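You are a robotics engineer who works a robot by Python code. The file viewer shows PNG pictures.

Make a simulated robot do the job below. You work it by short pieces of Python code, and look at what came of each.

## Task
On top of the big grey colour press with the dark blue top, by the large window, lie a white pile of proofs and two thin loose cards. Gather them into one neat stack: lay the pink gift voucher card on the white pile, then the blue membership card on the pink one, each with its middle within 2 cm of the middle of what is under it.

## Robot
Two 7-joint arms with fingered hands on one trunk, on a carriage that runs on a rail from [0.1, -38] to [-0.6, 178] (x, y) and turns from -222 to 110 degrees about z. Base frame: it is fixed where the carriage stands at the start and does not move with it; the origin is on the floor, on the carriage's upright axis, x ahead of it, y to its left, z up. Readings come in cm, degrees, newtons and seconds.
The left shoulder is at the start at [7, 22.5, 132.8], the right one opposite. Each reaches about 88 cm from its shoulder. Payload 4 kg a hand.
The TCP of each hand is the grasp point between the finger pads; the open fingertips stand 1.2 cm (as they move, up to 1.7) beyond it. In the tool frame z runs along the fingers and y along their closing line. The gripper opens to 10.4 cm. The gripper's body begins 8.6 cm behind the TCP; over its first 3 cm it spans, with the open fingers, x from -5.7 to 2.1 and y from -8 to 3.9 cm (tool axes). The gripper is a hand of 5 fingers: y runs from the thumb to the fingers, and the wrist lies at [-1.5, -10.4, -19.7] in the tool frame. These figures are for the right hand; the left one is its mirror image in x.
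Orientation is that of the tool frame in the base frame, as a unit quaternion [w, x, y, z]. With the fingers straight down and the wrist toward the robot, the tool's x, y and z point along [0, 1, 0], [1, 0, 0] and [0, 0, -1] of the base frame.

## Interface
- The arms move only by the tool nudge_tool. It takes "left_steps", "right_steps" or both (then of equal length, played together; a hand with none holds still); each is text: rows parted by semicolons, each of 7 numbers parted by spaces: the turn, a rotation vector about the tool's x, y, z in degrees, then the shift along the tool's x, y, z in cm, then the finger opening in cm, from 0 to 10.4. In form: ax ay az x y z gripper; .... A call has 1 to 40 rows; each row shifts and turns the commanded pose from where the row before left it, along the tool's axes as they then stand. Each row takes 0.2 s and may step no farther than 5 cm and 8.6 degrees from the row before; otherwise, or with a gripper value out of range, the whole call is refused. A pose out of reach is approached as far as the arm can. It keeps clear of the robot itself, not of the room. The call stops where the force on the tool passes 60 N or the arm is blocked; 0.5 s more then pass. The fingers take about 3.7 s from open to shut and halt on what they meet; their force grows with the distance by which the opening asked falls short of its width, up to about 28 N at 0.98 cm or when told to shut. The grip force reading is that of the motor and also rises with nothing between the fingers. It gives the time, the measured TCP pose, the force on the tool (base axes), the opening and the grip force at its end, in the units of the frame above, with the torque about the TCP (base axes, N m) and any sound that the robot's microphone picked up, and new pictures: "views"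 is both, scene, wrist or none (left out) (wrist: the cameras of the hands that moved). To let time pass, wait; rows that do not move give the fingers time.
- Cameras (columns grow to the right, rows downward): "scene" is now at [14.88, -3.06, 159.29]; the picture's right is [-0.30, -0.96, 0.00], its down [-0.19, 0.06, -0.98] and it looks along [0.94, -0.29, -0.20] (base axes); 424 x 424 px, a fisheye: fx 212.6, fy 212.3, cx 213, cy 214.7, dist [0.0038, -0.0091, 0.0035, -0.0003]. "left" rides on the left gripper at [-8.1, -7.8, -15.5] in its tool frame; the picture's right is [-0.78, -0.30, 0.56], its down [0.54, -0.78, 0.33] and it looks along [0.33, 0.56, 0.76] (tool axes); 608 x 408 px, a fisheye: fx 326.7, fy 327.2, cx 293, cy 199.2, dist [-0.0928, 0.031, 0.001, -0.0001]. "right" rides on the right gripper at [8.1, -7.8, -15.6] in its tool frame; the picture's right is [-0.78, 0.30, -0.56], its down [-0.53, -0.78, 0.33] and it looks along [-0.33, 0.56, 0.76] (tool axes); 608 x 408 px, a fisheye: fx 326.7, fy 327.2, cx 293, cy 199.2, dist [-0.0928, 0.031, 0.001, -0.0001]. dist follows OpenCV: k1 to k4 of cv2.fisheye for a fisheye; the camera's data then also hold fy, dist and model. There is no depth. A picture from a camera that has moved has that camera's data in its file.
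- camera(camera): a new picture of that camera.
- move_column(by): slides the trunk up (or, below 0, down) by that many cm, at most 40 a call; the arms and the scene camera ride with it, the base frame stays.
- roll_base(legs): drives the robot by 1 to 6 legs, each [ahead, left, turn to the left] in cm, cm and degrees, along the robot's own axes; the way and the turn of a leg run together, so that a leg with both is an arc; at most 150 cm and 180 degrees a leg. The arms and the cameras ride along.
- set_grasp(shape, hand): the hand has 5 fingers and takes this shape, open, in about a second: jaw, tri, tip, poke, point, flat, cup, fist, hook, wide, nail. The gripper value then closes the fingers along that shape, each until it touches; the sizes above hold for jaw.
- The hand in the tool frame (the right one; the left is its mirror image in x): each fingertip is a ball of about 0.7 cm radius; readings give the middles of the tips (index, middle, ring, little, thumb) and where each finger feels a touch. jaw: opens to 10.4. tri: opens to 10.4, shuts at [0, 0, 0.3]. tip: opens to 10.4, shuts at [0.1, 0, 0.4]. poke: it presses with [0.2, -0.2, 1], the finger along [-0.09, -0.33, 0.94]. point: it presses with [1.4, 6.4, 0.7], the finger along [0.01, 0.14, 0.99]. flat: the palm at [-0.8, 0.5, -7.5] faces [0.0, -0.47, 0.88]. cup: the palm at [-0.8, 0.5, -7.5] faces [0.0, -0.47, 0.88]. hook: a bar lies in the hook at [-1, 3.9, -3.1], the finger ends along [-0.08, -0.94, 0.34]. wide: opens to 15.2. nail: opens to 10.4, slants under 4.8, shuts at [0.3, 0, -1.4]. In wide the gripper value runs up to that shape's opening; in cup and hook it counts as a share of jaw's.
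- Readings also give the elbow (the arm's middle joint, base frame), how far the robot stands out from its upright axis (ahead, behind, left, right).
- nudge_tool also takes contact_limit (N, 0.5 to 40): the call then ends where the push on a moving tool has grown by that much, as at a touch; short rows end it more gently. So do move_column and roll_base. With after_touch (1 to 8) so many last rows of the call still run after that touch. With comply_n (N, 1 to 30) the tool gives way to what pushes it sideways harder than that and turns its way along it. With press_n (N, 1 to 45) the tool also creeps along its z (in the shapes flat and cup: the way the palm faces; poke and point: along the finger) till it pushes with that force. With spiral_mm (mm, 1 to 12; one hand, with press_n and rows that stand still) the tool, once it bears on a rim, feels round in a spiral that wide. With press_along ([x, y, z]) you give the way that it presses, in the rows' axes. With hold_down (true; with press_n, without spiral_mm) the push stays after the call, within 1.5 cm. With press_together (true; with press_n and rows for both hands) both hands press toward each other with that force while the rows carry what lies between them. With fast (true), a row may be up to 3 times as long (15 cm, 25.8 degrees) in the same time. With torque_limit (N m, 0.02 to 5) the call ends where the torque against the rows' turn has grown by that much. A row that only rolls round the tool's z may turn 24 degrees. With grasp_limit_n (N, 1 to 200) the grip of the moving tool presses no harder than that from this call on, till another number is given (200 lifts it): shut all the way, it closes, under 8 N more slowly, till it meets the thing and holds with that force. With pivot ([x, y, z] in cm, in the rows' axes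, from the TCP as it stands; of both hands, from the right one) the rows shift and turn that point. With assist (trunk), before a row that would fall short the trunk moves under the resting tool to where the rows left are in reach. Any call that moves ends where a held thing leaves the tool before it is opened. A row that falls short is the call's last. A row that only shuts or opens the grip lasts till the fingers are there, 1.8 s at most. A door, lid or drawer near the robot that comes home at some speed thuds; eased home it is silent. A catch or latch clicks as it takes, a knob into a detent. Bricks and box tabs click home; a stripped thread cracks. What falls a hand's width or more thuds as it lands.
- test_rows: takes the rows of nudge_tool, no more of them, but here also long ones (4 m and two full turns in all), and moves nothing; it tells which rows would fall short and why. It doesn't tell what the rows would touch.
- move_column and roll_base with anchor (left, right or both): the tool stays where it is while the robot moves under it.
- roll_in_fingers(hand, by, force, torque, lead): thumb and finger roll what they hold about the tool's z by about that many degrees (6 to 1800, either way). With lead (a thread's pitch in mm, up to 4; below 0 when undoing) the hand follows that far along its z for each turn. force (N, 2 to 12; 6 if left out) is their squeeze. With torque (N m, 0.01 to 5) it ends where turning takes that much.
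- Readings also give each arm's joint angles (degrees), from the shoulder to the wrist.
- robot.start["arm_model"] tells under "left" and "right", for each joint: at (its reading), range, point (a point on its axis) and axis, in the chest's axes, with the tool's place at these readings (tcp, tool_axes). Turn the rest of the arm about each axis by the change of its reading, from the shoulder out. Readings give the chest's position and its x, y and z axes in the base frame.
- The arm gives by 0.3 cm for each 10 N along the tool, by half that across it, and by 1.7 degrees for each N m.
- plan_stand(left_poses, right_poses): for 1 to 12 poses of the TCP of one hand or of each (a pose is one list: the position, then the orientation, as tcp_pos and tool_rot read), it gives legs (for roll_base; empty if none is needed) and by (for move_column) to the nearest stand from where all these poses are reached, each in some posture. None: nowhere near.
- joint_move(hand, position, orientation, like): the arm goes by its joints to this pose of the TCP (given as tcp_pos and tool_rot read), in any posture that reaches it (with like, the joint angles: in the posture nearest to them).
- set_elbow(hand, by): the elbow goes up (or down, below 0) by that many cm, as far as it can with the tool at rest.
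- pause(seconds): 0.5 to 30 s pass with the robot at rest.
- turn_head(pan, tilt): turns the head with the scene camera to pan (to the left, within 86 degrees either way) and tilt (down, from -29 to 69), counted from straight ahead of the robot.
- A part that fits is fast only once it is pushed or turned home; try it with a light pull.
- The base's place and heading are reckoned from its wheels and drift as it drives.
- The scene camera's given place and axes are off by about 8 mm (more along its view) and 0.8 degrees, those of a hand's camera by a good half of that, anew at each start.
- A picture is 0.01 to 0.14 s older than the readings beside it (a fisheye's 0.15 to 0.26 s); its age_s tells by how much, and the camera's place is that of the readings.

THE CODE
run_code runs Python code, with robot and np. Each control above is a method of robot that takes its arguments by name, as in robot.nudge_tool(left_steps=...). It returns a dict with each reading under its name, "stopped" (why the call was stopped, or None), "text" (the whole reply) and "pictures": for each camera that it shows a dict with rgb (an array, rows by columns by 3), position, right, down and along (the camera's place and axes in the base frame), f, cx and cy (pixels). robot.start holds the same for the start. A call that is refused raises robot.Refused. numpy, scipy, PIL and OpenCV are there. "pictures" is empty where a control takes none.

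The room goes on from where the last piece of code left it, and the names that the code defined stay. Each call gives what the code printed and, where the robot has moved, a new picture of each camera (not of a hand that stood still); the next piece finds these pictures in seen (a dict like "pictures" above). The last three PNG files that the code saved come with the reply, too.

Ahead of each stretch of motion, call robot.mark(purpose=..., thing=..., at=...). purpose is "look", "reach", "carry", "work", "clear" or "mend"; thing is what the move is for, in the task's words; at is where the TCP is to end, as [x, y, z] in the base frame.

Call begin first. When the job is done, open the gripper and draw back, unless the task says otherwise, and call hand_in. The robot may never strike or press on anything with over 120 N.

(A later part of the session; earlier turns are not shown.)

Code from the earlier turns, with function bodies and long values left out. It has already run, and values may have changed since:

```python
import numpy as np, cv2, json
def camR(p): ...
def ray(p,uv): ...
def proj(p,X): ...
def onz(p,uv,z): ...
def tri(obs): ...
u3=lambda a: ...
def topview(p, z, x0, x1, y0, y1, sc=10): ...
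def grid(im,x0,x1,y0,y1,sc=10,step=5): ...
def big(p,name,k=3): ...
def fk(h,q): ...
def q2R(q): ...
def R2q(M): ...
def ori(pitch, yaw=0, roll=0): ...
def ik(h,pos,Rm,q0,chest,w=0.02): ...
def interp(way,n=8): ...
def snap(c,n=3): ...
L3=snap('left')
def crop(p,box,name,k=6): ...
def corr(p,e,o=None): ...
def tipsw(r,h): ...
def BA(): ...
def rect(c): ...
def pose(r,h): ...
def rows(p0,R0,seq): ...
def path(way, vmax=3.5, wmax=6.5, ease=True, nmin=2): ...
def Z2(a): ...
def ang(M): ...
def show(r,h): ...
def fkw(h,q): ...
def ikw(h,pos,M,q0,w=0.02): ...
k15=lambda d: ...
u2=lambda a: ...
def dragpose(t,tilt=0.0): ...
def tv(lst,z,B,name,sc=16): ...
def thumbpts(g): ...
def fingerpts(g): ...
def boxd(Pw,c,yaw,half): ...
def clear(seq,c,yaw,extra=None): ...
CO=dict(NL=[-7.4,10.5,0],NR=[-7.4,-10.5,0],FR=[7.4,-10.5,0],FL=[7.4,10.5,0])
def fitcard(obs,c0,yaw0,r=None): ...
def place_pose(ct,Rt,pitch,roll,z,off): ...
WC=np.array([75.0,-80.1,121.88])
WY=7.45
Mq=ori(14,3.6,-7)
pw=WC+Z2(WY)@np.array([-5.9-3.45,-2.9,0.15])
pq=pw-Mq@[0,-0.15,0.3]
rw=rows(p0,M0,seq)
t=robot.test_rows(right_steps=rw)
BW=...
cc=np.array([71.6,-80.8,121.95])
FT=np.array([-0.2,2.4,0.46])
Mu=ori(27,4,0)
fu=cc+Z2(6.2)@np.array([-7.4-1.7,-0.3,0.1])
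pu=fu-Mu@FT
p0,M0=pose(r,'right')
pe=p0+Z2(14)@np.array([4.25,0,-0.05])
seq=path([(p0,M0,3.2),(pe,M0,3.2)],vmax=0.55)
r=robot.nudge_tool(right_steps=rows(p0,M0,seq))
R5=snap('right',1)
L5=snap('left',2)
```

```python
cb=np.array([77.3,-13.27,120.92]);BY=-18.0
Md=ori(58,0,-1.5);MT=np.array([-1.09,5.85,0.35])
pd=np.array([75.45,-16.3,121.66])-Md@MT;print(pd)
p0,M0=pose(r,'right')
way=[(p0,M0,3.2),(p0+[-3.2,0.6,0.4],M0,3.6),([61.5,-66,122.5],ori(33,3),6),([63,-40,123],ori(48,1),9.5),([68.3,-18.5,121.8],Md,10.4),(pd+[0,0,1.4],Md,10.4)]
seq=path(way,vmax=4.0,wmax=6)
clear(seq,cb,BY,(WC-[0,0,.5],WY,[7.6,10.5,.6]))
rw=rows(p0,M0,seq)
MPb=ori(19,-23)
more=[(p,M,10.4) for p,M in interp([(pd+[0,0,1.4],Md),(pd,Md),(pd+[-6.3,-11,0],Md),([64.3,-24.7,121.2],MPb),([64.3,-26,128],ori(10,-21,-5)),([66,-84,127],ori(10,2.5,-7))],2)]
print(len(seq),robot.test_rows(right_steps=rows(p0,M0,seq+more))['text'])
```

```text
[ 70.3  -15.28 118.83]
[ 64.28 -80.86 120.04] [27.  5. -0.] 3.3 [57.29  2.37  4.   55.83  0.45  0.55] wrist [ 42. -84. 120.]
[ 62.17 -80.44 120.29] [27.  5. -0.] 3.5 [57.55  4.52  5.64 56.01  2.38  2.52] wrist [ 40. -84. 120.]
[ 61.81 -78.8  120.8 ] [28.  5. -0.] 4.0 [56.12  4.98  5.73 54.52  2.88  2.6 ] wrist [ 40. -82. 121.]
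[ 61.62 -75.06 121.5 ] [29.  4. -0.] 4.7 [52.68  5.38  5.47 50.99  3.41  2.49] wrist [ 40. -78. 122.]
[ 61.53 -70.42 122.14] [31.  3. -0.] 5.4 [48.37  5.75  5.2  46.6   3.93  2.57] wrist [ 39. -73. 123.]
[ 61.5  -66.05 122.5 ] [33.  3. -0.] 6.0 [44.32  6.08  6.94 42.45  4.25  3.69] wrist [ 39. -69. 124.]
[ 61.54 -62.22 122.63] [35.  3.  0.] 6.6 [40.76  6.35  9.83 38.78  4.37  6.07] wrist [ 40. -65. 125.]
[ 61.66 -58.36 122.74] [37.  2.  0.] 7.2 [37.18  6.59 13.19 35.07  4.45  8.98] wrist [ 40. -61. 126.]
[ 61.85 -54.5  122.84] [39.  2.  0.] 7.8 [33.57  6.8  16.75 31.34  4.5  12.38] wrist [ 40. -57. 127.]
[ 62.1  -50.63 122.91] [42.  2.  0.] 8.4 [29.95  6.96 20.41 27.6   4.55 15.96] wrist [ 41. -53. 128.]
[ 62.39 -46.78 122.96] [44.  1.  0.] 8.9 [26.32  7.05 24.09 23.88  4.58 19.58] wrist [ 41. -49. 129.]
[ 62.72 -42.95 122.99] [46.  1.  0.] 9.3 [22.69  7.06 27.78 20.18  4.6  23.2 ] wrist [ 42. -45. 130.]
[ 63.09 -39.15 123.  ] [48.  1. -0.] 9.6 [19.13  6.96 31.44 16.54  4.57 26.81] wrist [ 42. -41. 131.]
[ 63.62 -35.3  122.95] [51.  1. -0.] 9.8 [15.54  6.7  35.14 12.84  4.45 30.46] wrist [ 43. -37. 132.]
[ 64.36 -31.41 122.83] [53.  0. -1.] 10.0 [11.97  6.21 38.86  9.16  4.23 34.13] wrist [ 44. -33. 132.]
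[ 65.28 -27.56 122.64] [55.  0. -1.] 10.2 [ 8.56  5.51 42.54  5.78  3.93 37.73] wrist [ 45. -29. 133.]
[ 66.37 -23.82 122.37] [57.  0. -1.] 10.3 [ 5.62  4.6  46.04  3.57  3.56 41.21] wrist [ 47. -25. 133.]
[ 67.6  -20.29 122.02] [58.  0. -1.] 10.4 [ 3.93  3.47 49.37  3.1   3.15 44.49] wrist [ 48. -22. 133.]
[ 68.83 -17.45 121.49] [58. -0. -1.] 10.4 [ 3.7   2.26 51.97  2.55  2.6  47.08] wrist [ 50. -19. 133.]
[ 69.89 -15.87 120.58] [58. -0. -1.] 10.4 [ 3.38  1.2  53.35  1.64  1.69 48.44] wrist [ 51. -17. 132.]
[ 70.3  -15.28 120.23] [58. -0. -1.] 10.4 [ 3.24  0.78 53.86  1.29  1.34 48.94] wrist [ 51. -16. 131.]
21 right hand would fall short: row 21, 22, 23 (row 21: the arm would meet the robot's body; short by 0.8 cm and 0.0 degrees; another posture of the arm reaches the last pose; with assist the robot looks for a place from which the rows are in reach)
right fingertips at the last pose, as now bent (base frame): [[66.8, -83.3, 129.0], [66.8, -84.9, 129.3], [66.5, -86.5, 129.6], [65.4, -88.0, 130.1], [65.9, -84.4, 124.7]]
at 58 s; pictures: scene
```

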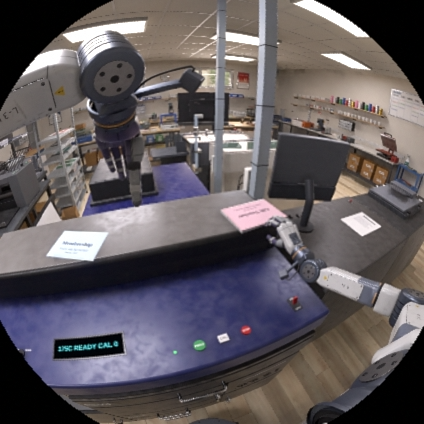

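```python
Md=ori(58,20,-1.0)
pd=np.array([75.25,-18.3,121.66])-Md@MT;print(pd,pd+Md@[0,-5.93,0.15])
way=[(p0,M0,3.2),(p0+[-3.2,0.6,0.4],M0,3.6),([61.5,-66,122.5],ori(33,6),6),([63,-43,123],ori(48,14),9.5),([68.2,-22.5,121.8],Md,10.4),(pd+[0,0,1.3],Md,10.4)]
seq=path(way,vmax=4.0,wmax=6)
rw=rows(p0,M0,seq)
more=[(p,M,10.4) for p,M in interp([(pd+[0,0,1.3],Md),(pd-[0,0,.5],Md),(pd+[-6.1,-12,0],Md),([64.3,-25.7,121.2],MPb),([64.3,-27,128],ori(10,-21,-5)),([66,-84,127],ori(10,2.5,-7))],3)]
t=robot.test_rows(right_steps=rows(p0,M0,seq+more))['text'];print(len(seq),t)
if 'every row' in t:
    robot.mark(purpose="reach",thing="blue membership card",at=list(pd))
    r=robot.nudge_tool(right_steps=rw)
    show(r,'right');print(tipsw(r,'right'))
    R5=snap('right',1);L5=snap('left',1)
    BB=(52,92,-42,2)
    tv([('left',L5),('right',R5)],120.96,BB,'tv.png',16)
    tv([('left',L5)],121.95,BW,'tv2.png',20);Lpink=L5
```

```text
[ 70.06 -19.08 118.84] [ 65.43 -20.83 115.57]
20 every row is in reach
right fingertips at the last pose, as now bent (base frame): [[66.8, -83.3, 129.0], [66.9, -84.9, 129.3], [66.6, -86.5, 129.5], [65.5, -88.0, 130.1], [65.9, -84.4, 124.7]]
stopped: None
clock: 62.6
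right_tcp_pos: [70.28, -19.37, 120.39]
right_tool_rot: [0.163, 0.553, 0.787, 0.221]
right_force: [-0.2, -0.3, -0.6]
right_moment: [0.04, 0.02, 0.03]
right_finger_gap: 10.35
right_finger_force: 0.1
right_shape: jaw
right_fingertips: [[0.64, 5.8, 0.38], [-1.1, 5.95, 0.43], [-2.86, 5.99, 0.05], [-4.28, 5.72, -1.89], [-0.08, -5.91, 0.12]]
right_joint angles: [65.5, -3.7, -72.7, 68.1, 2.4, -54.3, 63.3]
right_elbow: [38.29, -55.46, 128.65]
right joints allow a turn about the tool's z of: [40.0, -40.0]
chest position: [0.18, -37.4, 142.22]
pitch,yaw,roll [58.14 19.61 -0.69]
[[ 74.88 -17.02 123.12]
 [ 75.61 -18.6  123.18]
 [ 76.04 -20.31 123.54]
 [ 75.33 -22.05 125.07]
 [ 65.65 -21.15 117.17]]
at 63 s; pictures: scene, right, tv.png, tv2.png
```

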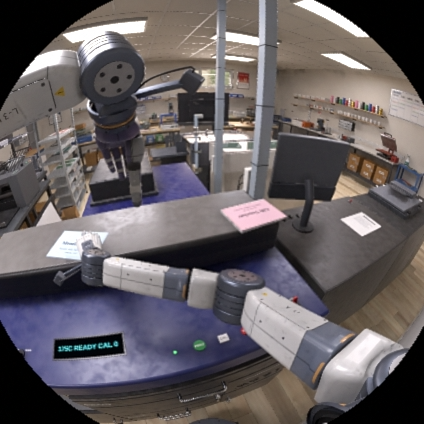

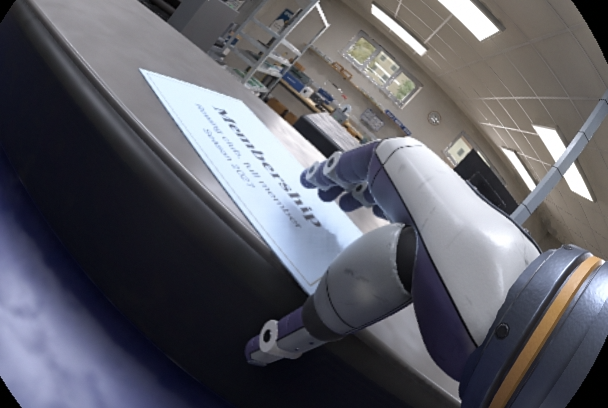

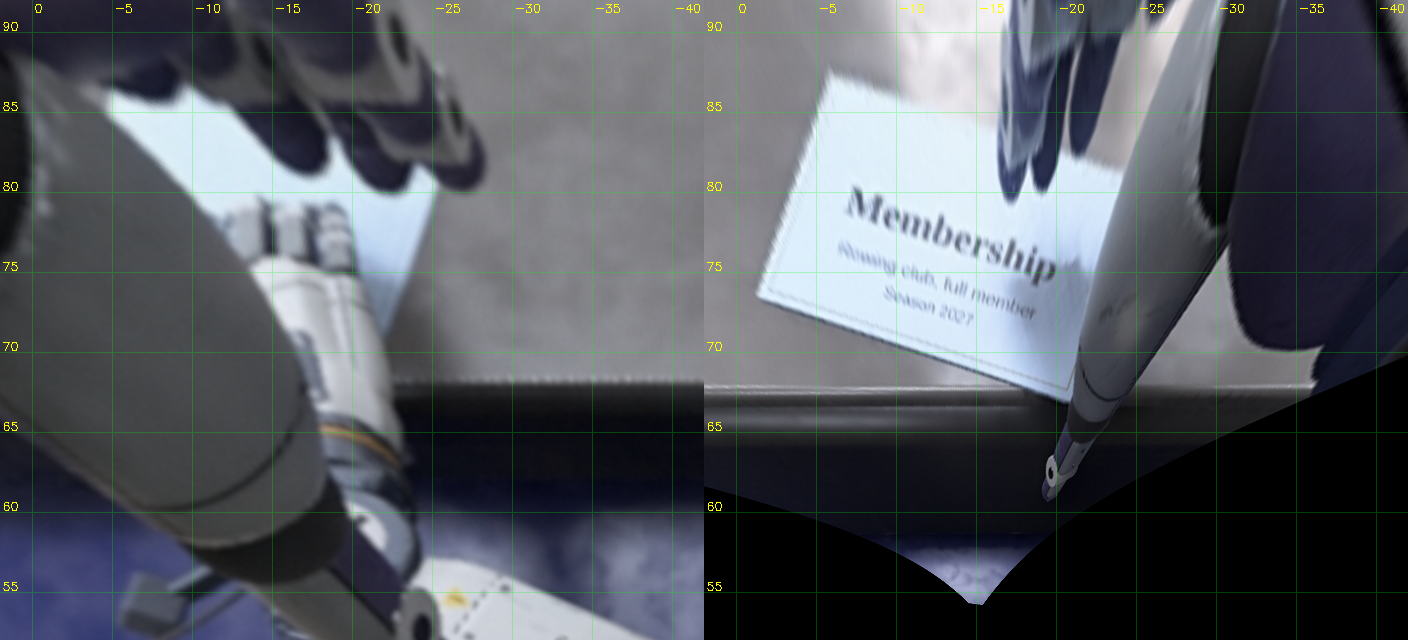

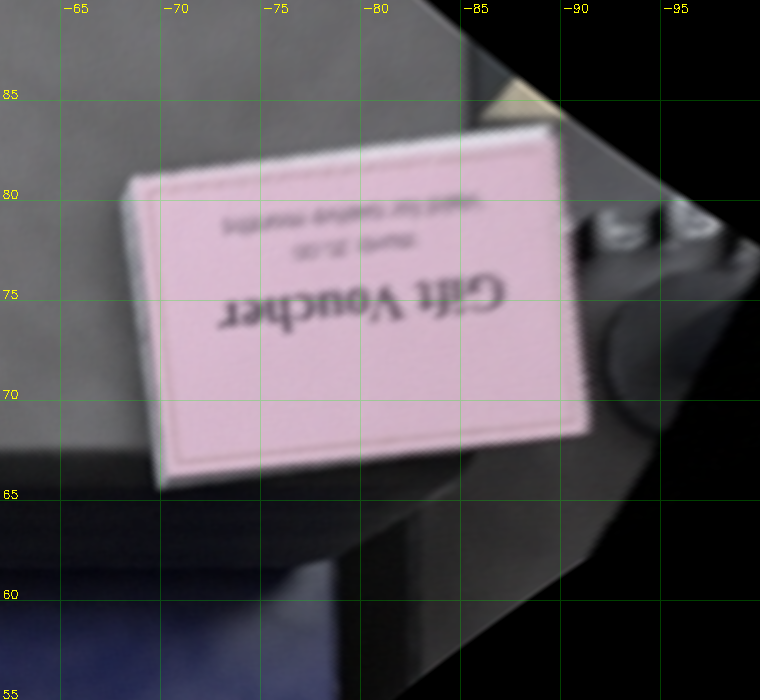

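```python
p0,M0=pose(r,'right')
seq=[(p0+[-0.3*min(1,dz/0.9),0,-dz],M0,10.4) for dz in(0.3,0.7,1.05,1.3,1.45,1.6,1.72,1.84,1.96,2.08)]
r=robot.nudge_tool(right_steps=rows(p0,M0,seq),contact_limit=3.5)
show(r,'right');print(tipsw(r,'right'))
```

```text
stopped: stopped in row 10 (right hand): the force on the tool changed by as much as was asked; the commanded pose now lies on the row's line, as far along as the tool got
clock: 65.1
right_tcp_pos: [70.02, -19.22, 118.81]
right_tool_rot: [0.167, 0.552, 0.786, 0.224]
right_force: [0.9, 0.6, 2.3]
right_moment: [0.04, -0.14, 0.03]
right_finger_gap: 10.4
right_finger_force: 0.0
right_shape: jaw
right_fingertips: [[0.59, 5.89, 0.27], [-1.1, 5.95, 0.43], [-2.86, 5.99, 0.05], [-4.28, 5.72, -1.89], [-0.08, -5.91, 0.12]]
right_touch: [[0.61, 5.53, 0.82], [-1.02, 5.57, 0.95], -, -, -]
right_joint angles: [71.1, -2.3, -84.2, 67.6, 5.3, -52.7, 74.3]
right_elbow: [39.42, -56.38, 131.7]
right joints allow a turn about the tool's z of: [40.0, -40.0]
chest position: [0.13, -37.4, 142.13]
stopped in row 10 (right hand): the force on the tool changed by as much as was asked; the commanded pose now lies on the row's line, as far along as the tool got
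pitch,yaw,roll [57.57 19.59 -0.87]
[[ 74.63 -16.91 121.73]
 [ 75.32 -18.45 121.65]
 [ 75.75 -20.16 122.02]
 [ 75.02 -21.91 123.54]
 [ 65.42 -20.99 115.54]]
at 65 s; pictures: scene, right
```

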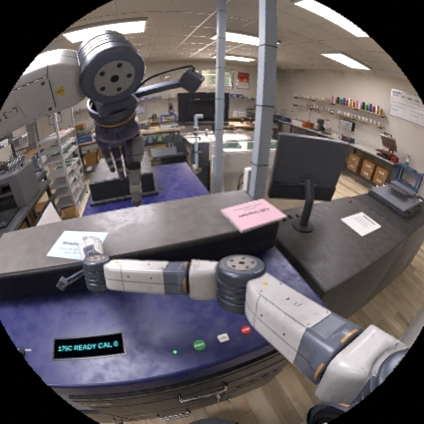

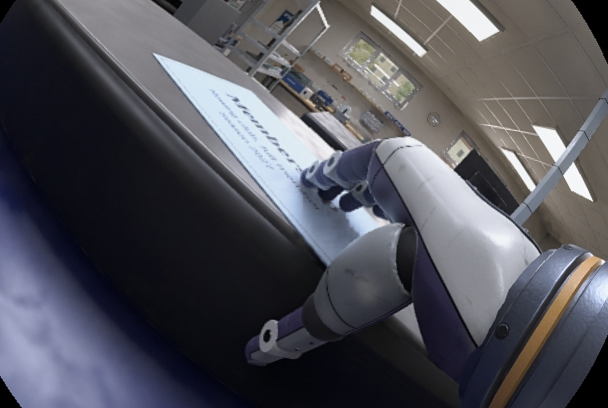

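```python
p0,M0=pose(r,'right')
pe=p0+[-6.0,-12,-0.18]
robot.mark(purpose="work",thing="blue membership card",at=list(pe))
seq=[(p0+[0,0,-0.18],M0,10.4)]+path([(p0+[0,0,-0.18],M0,10.4),(pe,M0,10.4)],vmax=1.0)
r=robot.nudge_tool(right_steps=rows(p0,M0,seq))
show(r,'right');print(tipsw(r,'right'))
R5=snap('right',1);L5=snap('left',1)
BB=(52,92,-48,-4)
tv([('left',L5),('right',R5)],120.96,BB,'tv.png',20)
```

```text
stopped: None
clock: 69.2
right_tcp_pos: [64.14, -31.09, 118.79]
right_tool_rot: [0.166, 0.551, 0.786, 0.226]
right_force: [0.1, 1.5, 5.1]
right_moment: [0.1, -0.22, 0.03]
right_finger_gap: 10.15
right_finger_force: 0.0
right_shape: jaw
right_fingertips: [[0.55, 5.71, 0.34], [-1.08, 5.84, 0.35], [-2.86, 5.99, 0.05], [-4.28, 5.72, -1.89], [-0.08, -5.91, 0.12]]
right_touch: [[0.6, 5.35, 0.82], [-1.04, 5.47, 0.94], -, -, -]
right_joint angles: [67.8, 20.5, -84.2, 98.8, 3.4, -60.8, 75.9]
right_elbow: [37.78, -69.81, 130.02]
right joints allow a turn about the tool's z of: [100.0, -160.0]
chest position: [0.13, -37.5, 142.11]
pitch,yaw,roll [57.44 19.74 -0.68]
[[ 68.64 -28.85 121.57]
 [ 69.3  -30.35 121.65]
 [ 69.87 -32.03 122.01]
 [ 69.15 -33.78 123.51]
 [ 59.55 -32.86 115.51]]
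at 69 s; pictures: scene, right, tv.png
```

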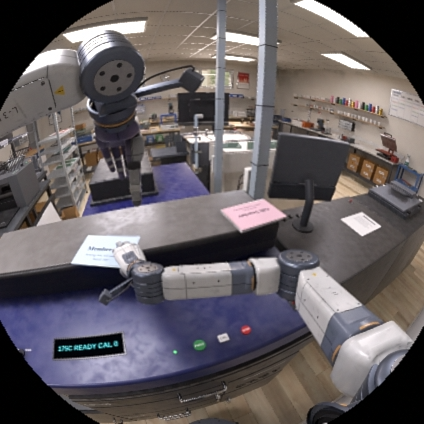

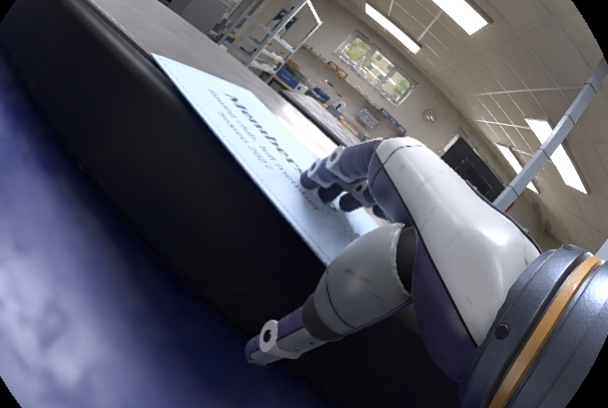

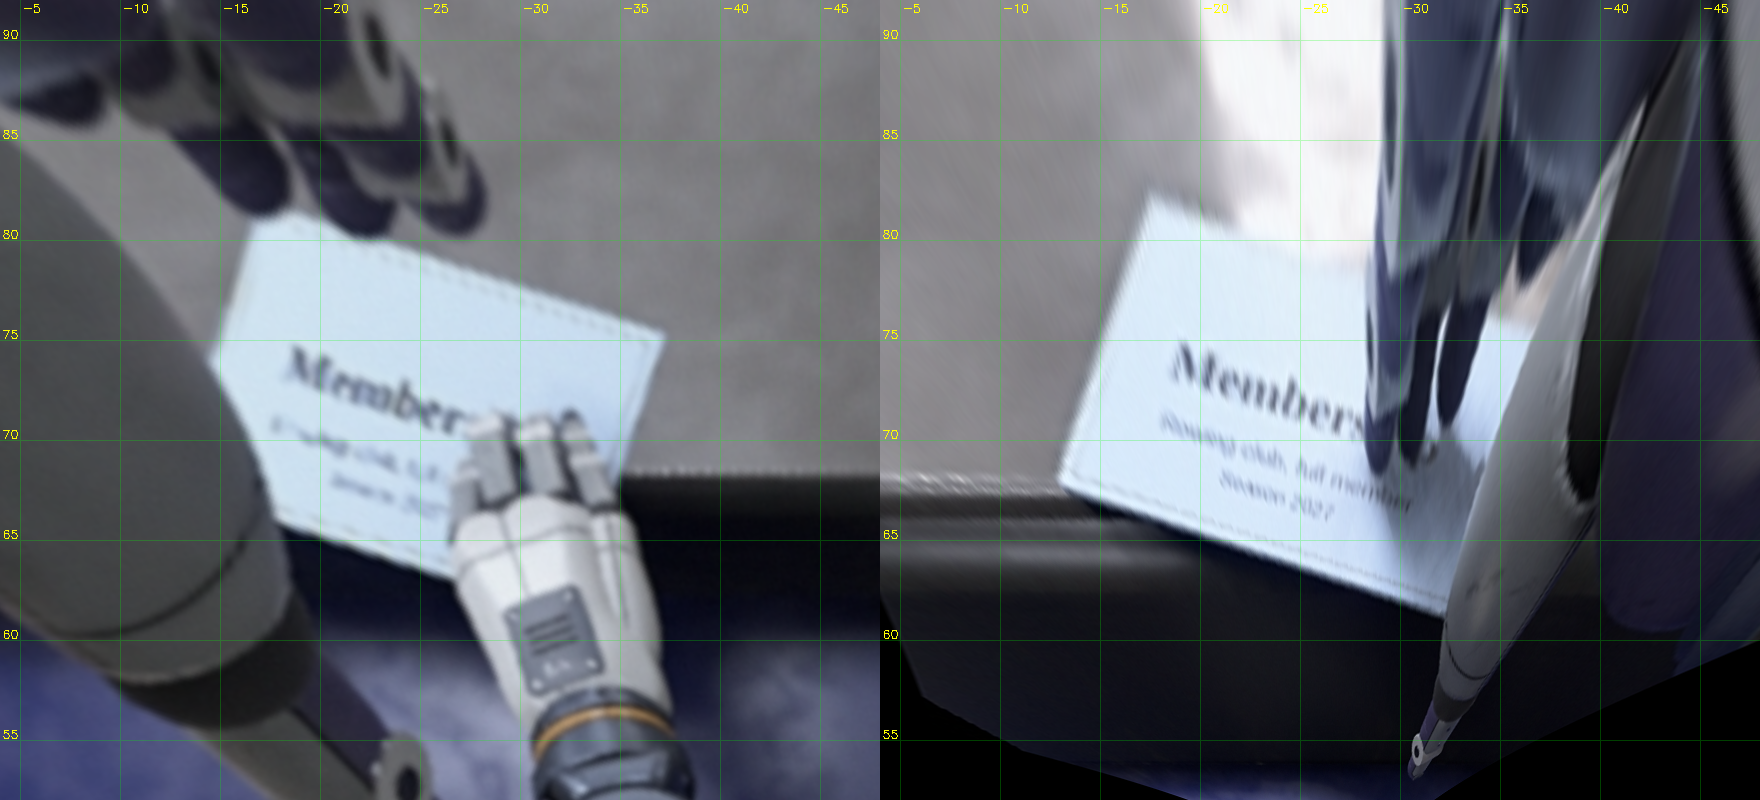

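```python
cb=np.array([71.45,-25.05,120.92]);BY=-18.5
MPb=ori(19,BY-5.5);pin=cb+Z2(BY)@np.array([-7.4+1.6,-2.6,0.15]);TP=pin-MPb@[0,-0.05,0.35];print(pin,TP)
p0,M0=pose(r,'right')
way=[(p0+[0,0,1.2],M0,10.4),([62.4,-29.0,121.0],ori(43.5,3),8.7),(TP+[-1.2,-0.4,0.4],ori(27.5,-15),5.7),(TP+[0,0,0.45],ori(18.6,BY-5.5),4.0)]
seq=[(p0+[0,0,0.5],M0,10.4),(p0+[0,0,1.2],M0,10.4)]+path(way,vmax=0.9,wmax=5.5)
rw=rows(p0,M0,seq);t=robot.test_rows(right_steps=rw)['text'];print(len(seq),t)
if 'every row' in t:
    robot.mark(purpose="reach",thing="blue membership card",at=list(TP))
    r=robot.nudge_tool(right_steps=rw)
    show(r,'right');print(tipsw(r,'right'))
    L5=snap('left',1)
    tv([('left',L5)],120.96,BB,'tv.png',20)
```

```text
[ 65.12 -25.68 121.07] [ 64.84 -25.55 121.23]
16 every row is in reach
right fingertips at the last pose, as now bent (base frame): [[67.0, -25.9, 126.6], [66.5, -27.5, 126.7], [65.5, -28.9, 127.1], [63.2, -29.5, 127.4], [63.2, -25.0, 115.7]]
stopped: None
clock: 72.9
right_tcp_pos: [64.77, -25.7, 121.45]
right_tool_rot: [0.489, 0.682, 0.446, 0.312]
right_force: [0.2, -0.2, 0.7]
right_moment: [-0.02, 0.01, -0.02]
right_finger_gap: 3.99
right_finger_force: 0.1
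right_shape: jaw
right_fingertips: [[0.55, 2.55, 0.38], [-1.19, 2.71, 0.39], [-2.8, 2.93, 0.07], [-4.22, 3.01, -1.2], [-0.05, -2.81, 0.27]]
right_joint angles: [58.0, -17.2, -91.6, 54.0, -45.9, -101.7, 97.3]
right_elbow: [34.31, -47.75, 125.09]
right joints allow a turn about the tool's z of: [0.0, -180.0]
chest position: [0.11, -37.49, 142.08]
pitch,yaw,roll [ 19.11 -24.07  -0.61]
[[ 66.09 -25.66 123.73]
 [ 65.44 -27.28 123.9 ]
 [ 64.58 -28.65 124.23]
 [ 62.93 -29.46 124.73]
 [ 64.13 -25.5  118.71]]
at 73 s; pictures: scene, right, tv.png
```

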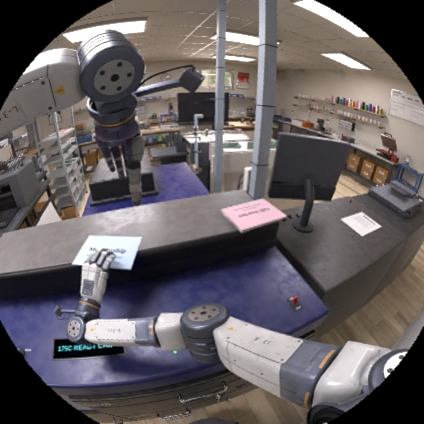

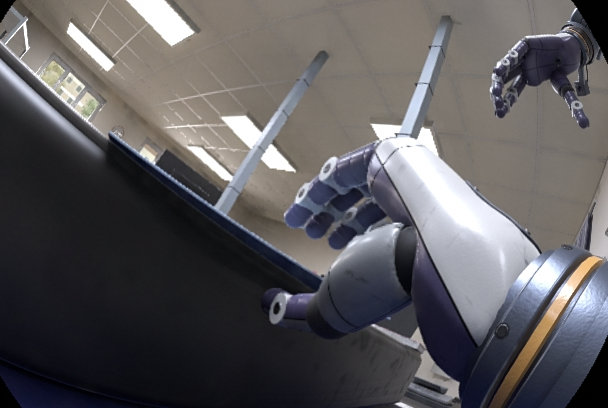

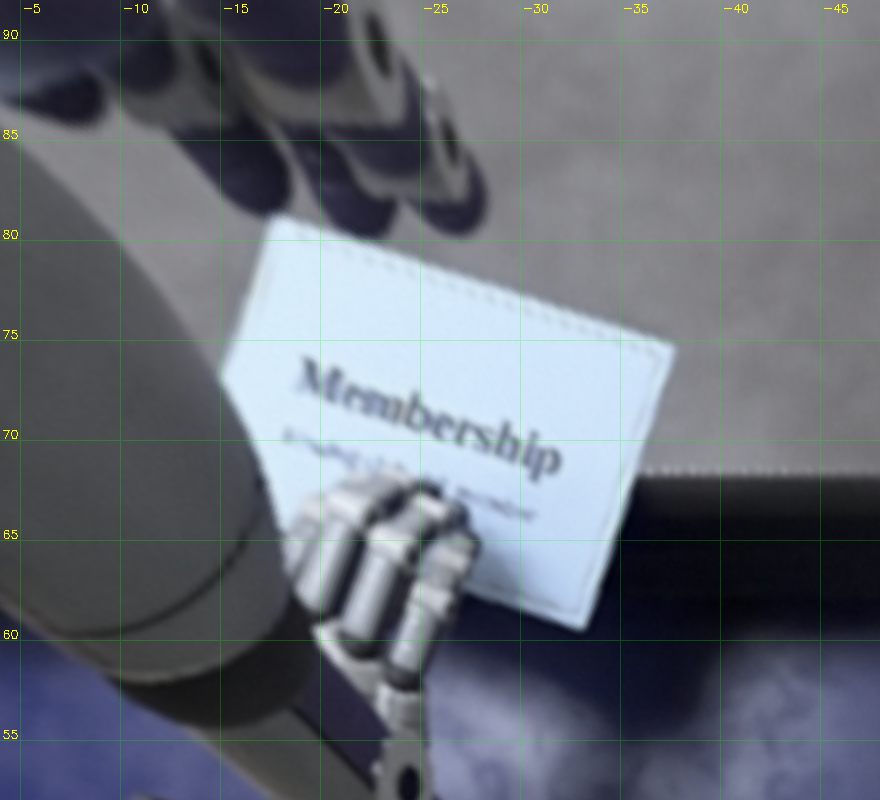

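```python
cb=np.array([71.0,-25.5,120.92]);BY=-18.4
MPb=ori(19,-24);pin=cb+Z2(BY)@np.array([-7.4+1.6,-2.4,0.15]);TP=pin-MPb@[0,-0.05,0.35]
robot.mark(purpose="reach",thing="blue membership card",at=list(TP))
p0,M0=pose(r,'right')
seq=path([(p0,M0,4.0),(TP,MPb,2.3)],ease=False,nmin=3)+[(TP,MPb,0.0),(TP,MPb,0.0)]
r=robot.nudge_tool(right_steps=rows(p0,M0,seq),grasp_limit_n=10)
show(r,'right')
if not r['stopped'] and r['right_finger_force']>8 and 'right_touch' in r:
    robot.mark(purpose="carry",thing="blue membership card",at=[65.8,-83.7,122.4])
    p0,M0=pose(r,'right')
    seq=path([(p0,M0,0),(p0+[0,0,3.5],M0,0),(p0+[0,-2.5,7.8],ori(13,-22,-5),0)],vmax=1.1,wmax=3)
    r=robot.nudge_tool(right_steps=rows(p0,M0,seq))
    show(r,'right')
    R5=snap('right',1);L5=snap('left',1)
    big(L5,'l5.png',3);big(R5,'r5.png',3)
```

```text
stopped: None
clock: 75.4
right_tcp_pos: [64.66, -25.77, 121.15]
right_tool_rot: [0.486, 0.683, 0.445, 0.315]
right_force: [0.3, 0.1, 0.8]
right_mean force: [-0.24, -0.3, 0.81]
right_moment: [-0.12, -0.04, 0.02]
right_finger_gap: 0.19
right_finger_force: 9.9
right_shape: jaw
right_fingertips: [[0.48, 0.44, 0.31], [-1.07, 0.53, 0.35], [-2.8, 0.29, 0.07], [-4.28, 0.27, -1.2], [-0.03, -0.79, 0.14]]
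right_touch: [[0.54, -0.02, 0.44], [-1.08, -0.01, 0.4], [-2.84, -0.13, 0.21], -, [-0.08, -0.4, -0.35]]
right_joint angles: [57.7, -17.0, -91.6, 54.2, -46.2, -101.9, 97.7]
right_elbow: [34.25, -48.07, 124.82]
right joints allow a turn about the tool's z of: [0.0, -180.0]
chest position: [0.11, -37.51, 142.08]
pitch,yaw,roll [ 19.22 -23.92  -0.13]
stopped: None
clock: 78.1
right_tcp_pos: [64.58, -28.38, 128.77]
right_tool_rot: [0.538, 0.631, 0.457, 0.322]
right_force: [1.0, 0.1, -0.4]
right_moment: [0.01, -0.01, -0.01]
right_finger_gap: 0.06
right_finger_force: 9.3
right_shape: jaw
right_fingertips: [[0.73, 0.64, 0.41], [-1.07, 0.36, 0.36], [-2.84, 0.15, -0.08], [-4.28, 0.27, -1.2], [0.07, -0.71, 0.13]]
right_touch: [[0.72, 0.09, 0.3], [-1.04, -0.19, 0.15], [-2.71, -0.37, -0.07], -, [-0.02, -0.25, 0.32]]
right_joint angles: [62.5, -7.8, -89.9, 71.2, -51.0, -101.7, 84.8]
right_elbow: [36.96, -53.19, 126.52]
right joints allow a turn about the tool's z of: [20.0, -130.0]
chest position: [0.08, -37.56, 142.06]
pitch,yaw,roll [ 12.39 -22.11  -4.9 ]
at 78 s; pictures: scene, right, l5.png, r5.png
```

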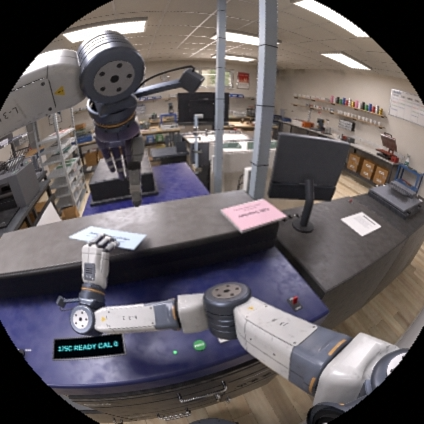

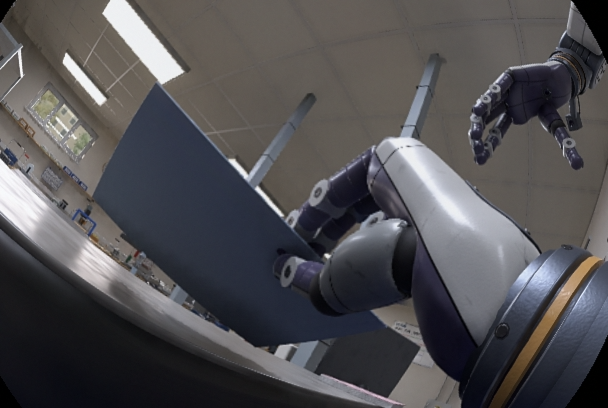

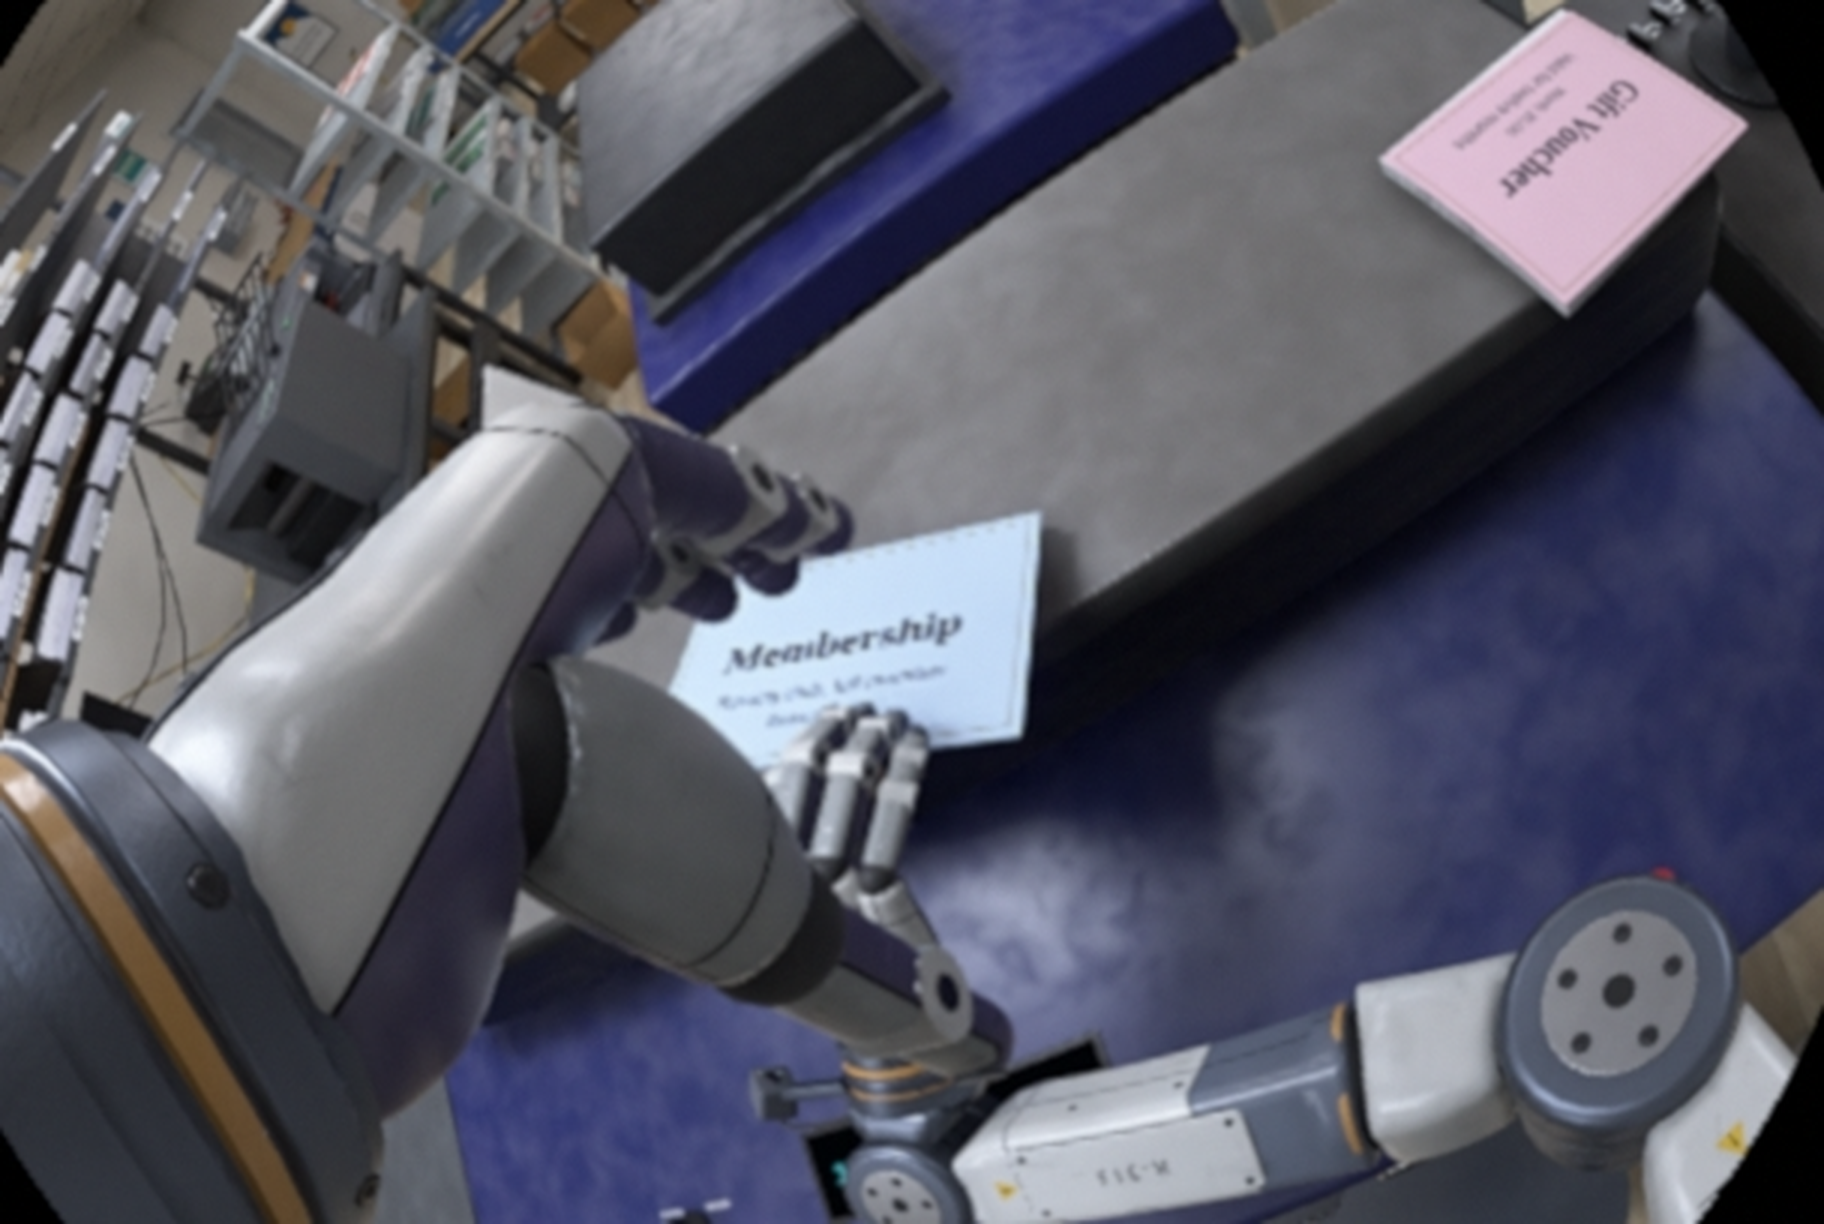

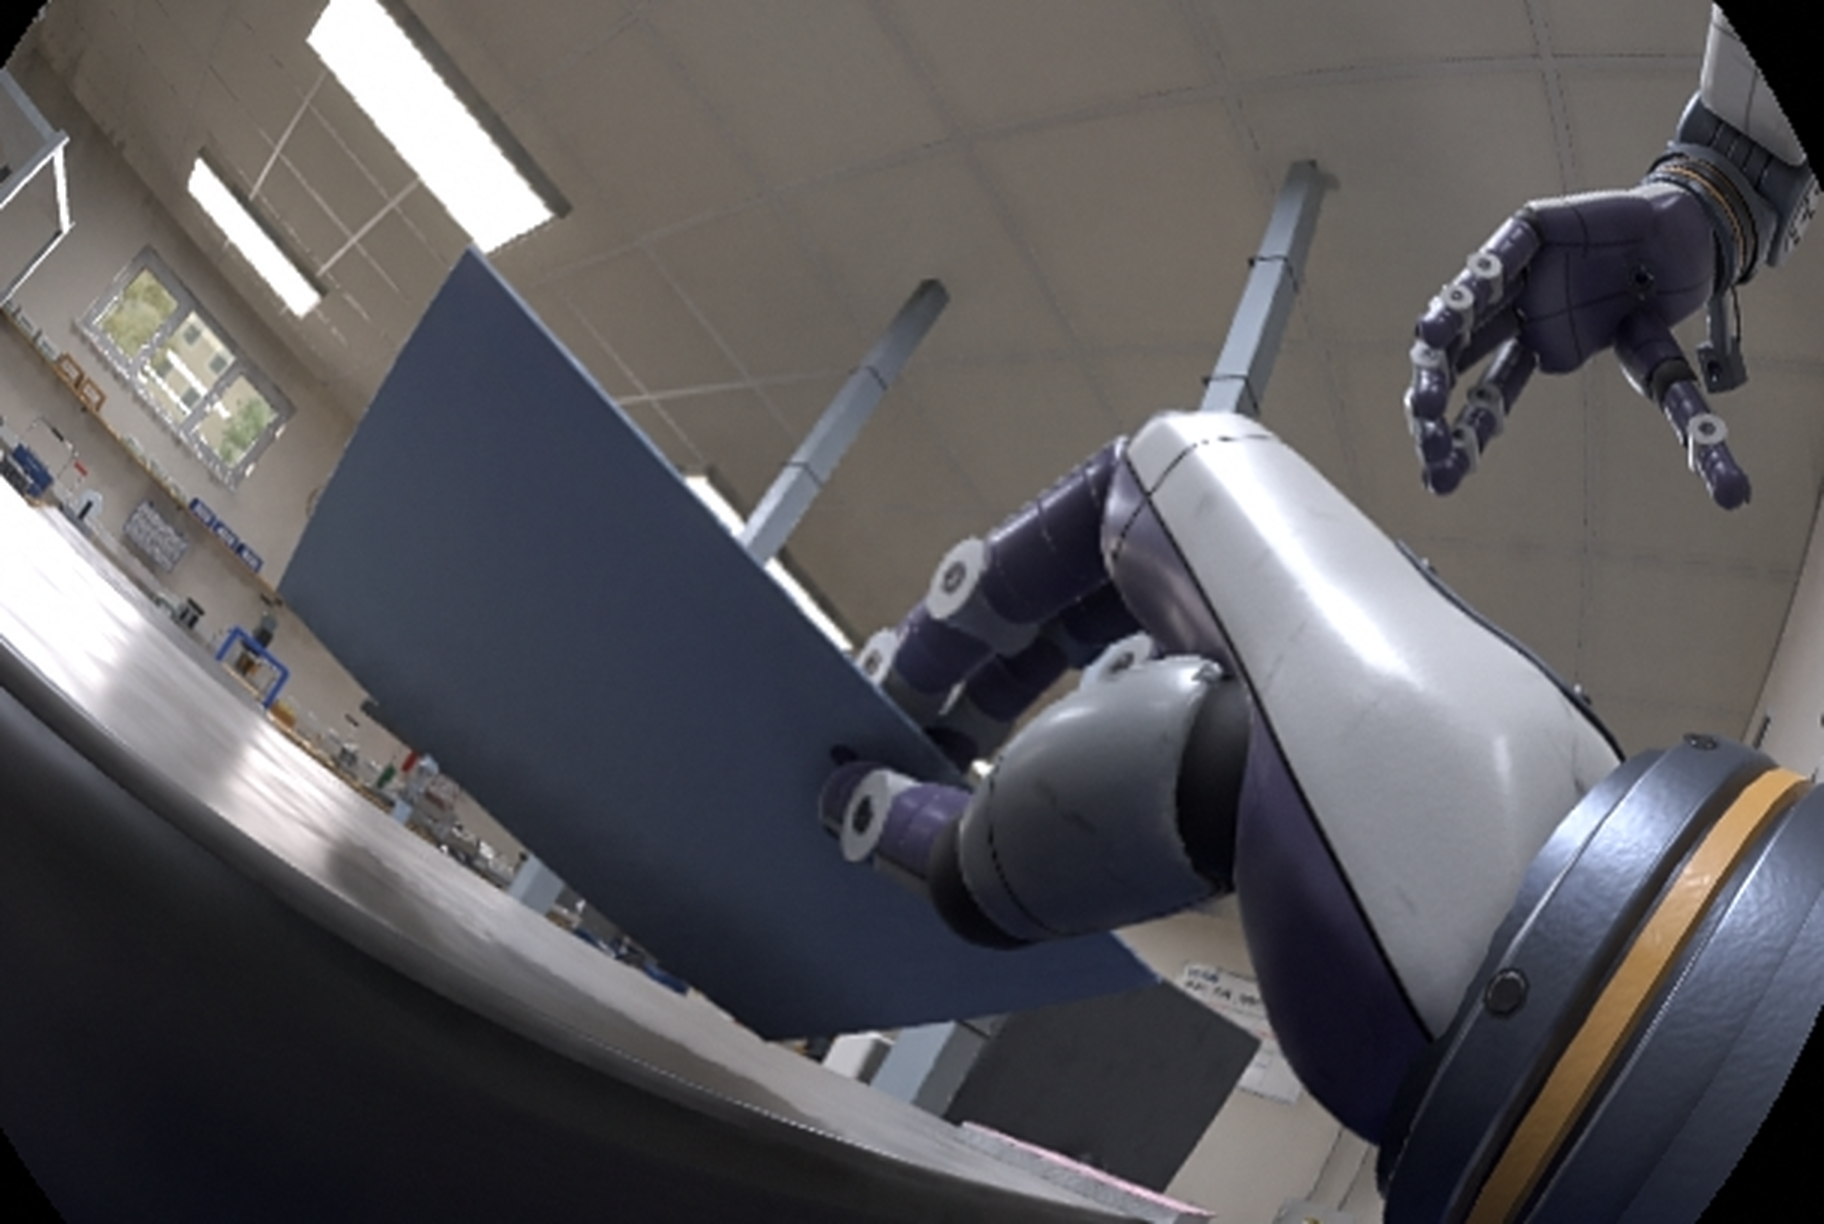

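```python
ct,Rt=fitcard([('left',L5,dict(NR=[1023,738],FR=[1042,511])),('right',R5,dict(NL=[472,246],NR=[1166,983],FR=[764,1040],FL=[277,588]))],[71,-28,126],-17,r)
pin_c=Rt.T@(np.array([0,-0.15,0.3])-ct);print(pin_c)
Mh=ori(9,2.3,-9);pw=WC+Z2(WY)@np.array([pin_c[0]-3.1,pin_c[1],7.0]);ph=pw-Mh@[0,-0.15,0.3]
print(ph,[(n,ph+Mh@(ct+Rt@CO[n])) for n in CO])
p0,M0=pose(r,'right')
seq=path([(p0,M0,0),(p0*0.5+ph*0.5+[0,0,1.2],ori(10,-10,-8),0),(ph,Mh,0)],vmax=2.8,wmax=4)
rw=rows(p0,M0,seq);t=robot.test_rows(right_steps=rw)['text'];print(len(seq),t)
if 'every row' in t:
    r=robot.nudge_tool(right_steps=rw)
    show(r,'right')
    R5=snap('right',1);L5=snap('left',1)
    big(L5,'l5.png',3);big(R5,'r5.png',3)
```

```text
card c [ 70.28 -27.95 126.75] yaw,droop,roll [-16.66  22.34   8.47] rms 0.49
   NL [ 67.26 -16.21 130.99]
   NR [ 60.18 -35.77 128.13]
   FR [ 73.3 -39.7 122.5]
   FL [ 80.38 -20.14 125.36]
in tool [ 2.7  -0.66  5.39] [ 6.99  9.49 12.11] thumb in card [-5.45 -2.13 -0.53]
[-5.39 -2.1   0.06]
[ 66.58 -83.26 129.07] [('NL', array([ 63.8 , -70.97, 130.28])), ('NR', array([ 65.72, -91.84, 128.97])), ('FR', array([ 79.59, -90.26, 124.07])), ('FL', array([ 77.68, -69.39, 125.38]))]
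23 every row is in reach
right fingertips at the last pose, as now bent (base frame): [[66.9, -82.4, 129.5], [66.9, -84.2, 129.6], [66.6, -85.9, 129.6], [65.5, -87.4, 130.2], [66.6, -83.2, 128.3]]
stopped: None
clock: 83.0
right_tcp_pos: [66.64, -83.04, 129.27]
right_tool_rot: [0.488, 0.493, 0.582, 0.424]
right_force: [0.3, -0.7, 0.9]
right_moment: [-0.03, 0.01, 0.0]
right_finger_gap: 0.12
right_finger_force: 10.1
right_shape: jaw
right_fingertips: [[0.71, 0.39, 0.4], [-1.07, 0.36, 0.36], [-2.84, 0.15, -0.08], [-4.28, 0.27, -1.2], [0.02, -0.72, 0.22]]
right_touch: [[0.67, 0.04, 0.27], [-0.98, -0.17, 0.22], [-2.65, -0.35, -0.14], -, [0.02, -0.23, 0.33]]
right_joint angles: [66.9, 74.3, -95.6, 87.5, -86.1, -55.8, 160.9]
right_elbow: [17.93, -92.25, 137.61]
right joints allow a turn about the tool's z of: [240.0, -80.0]
chest position: [0.07, -37.57, 142.08]
pitch,yaw,roll [ 9.54  2.16 -8.63]
at 83 s; pictures: scene, right, l5.png, r5.png
```

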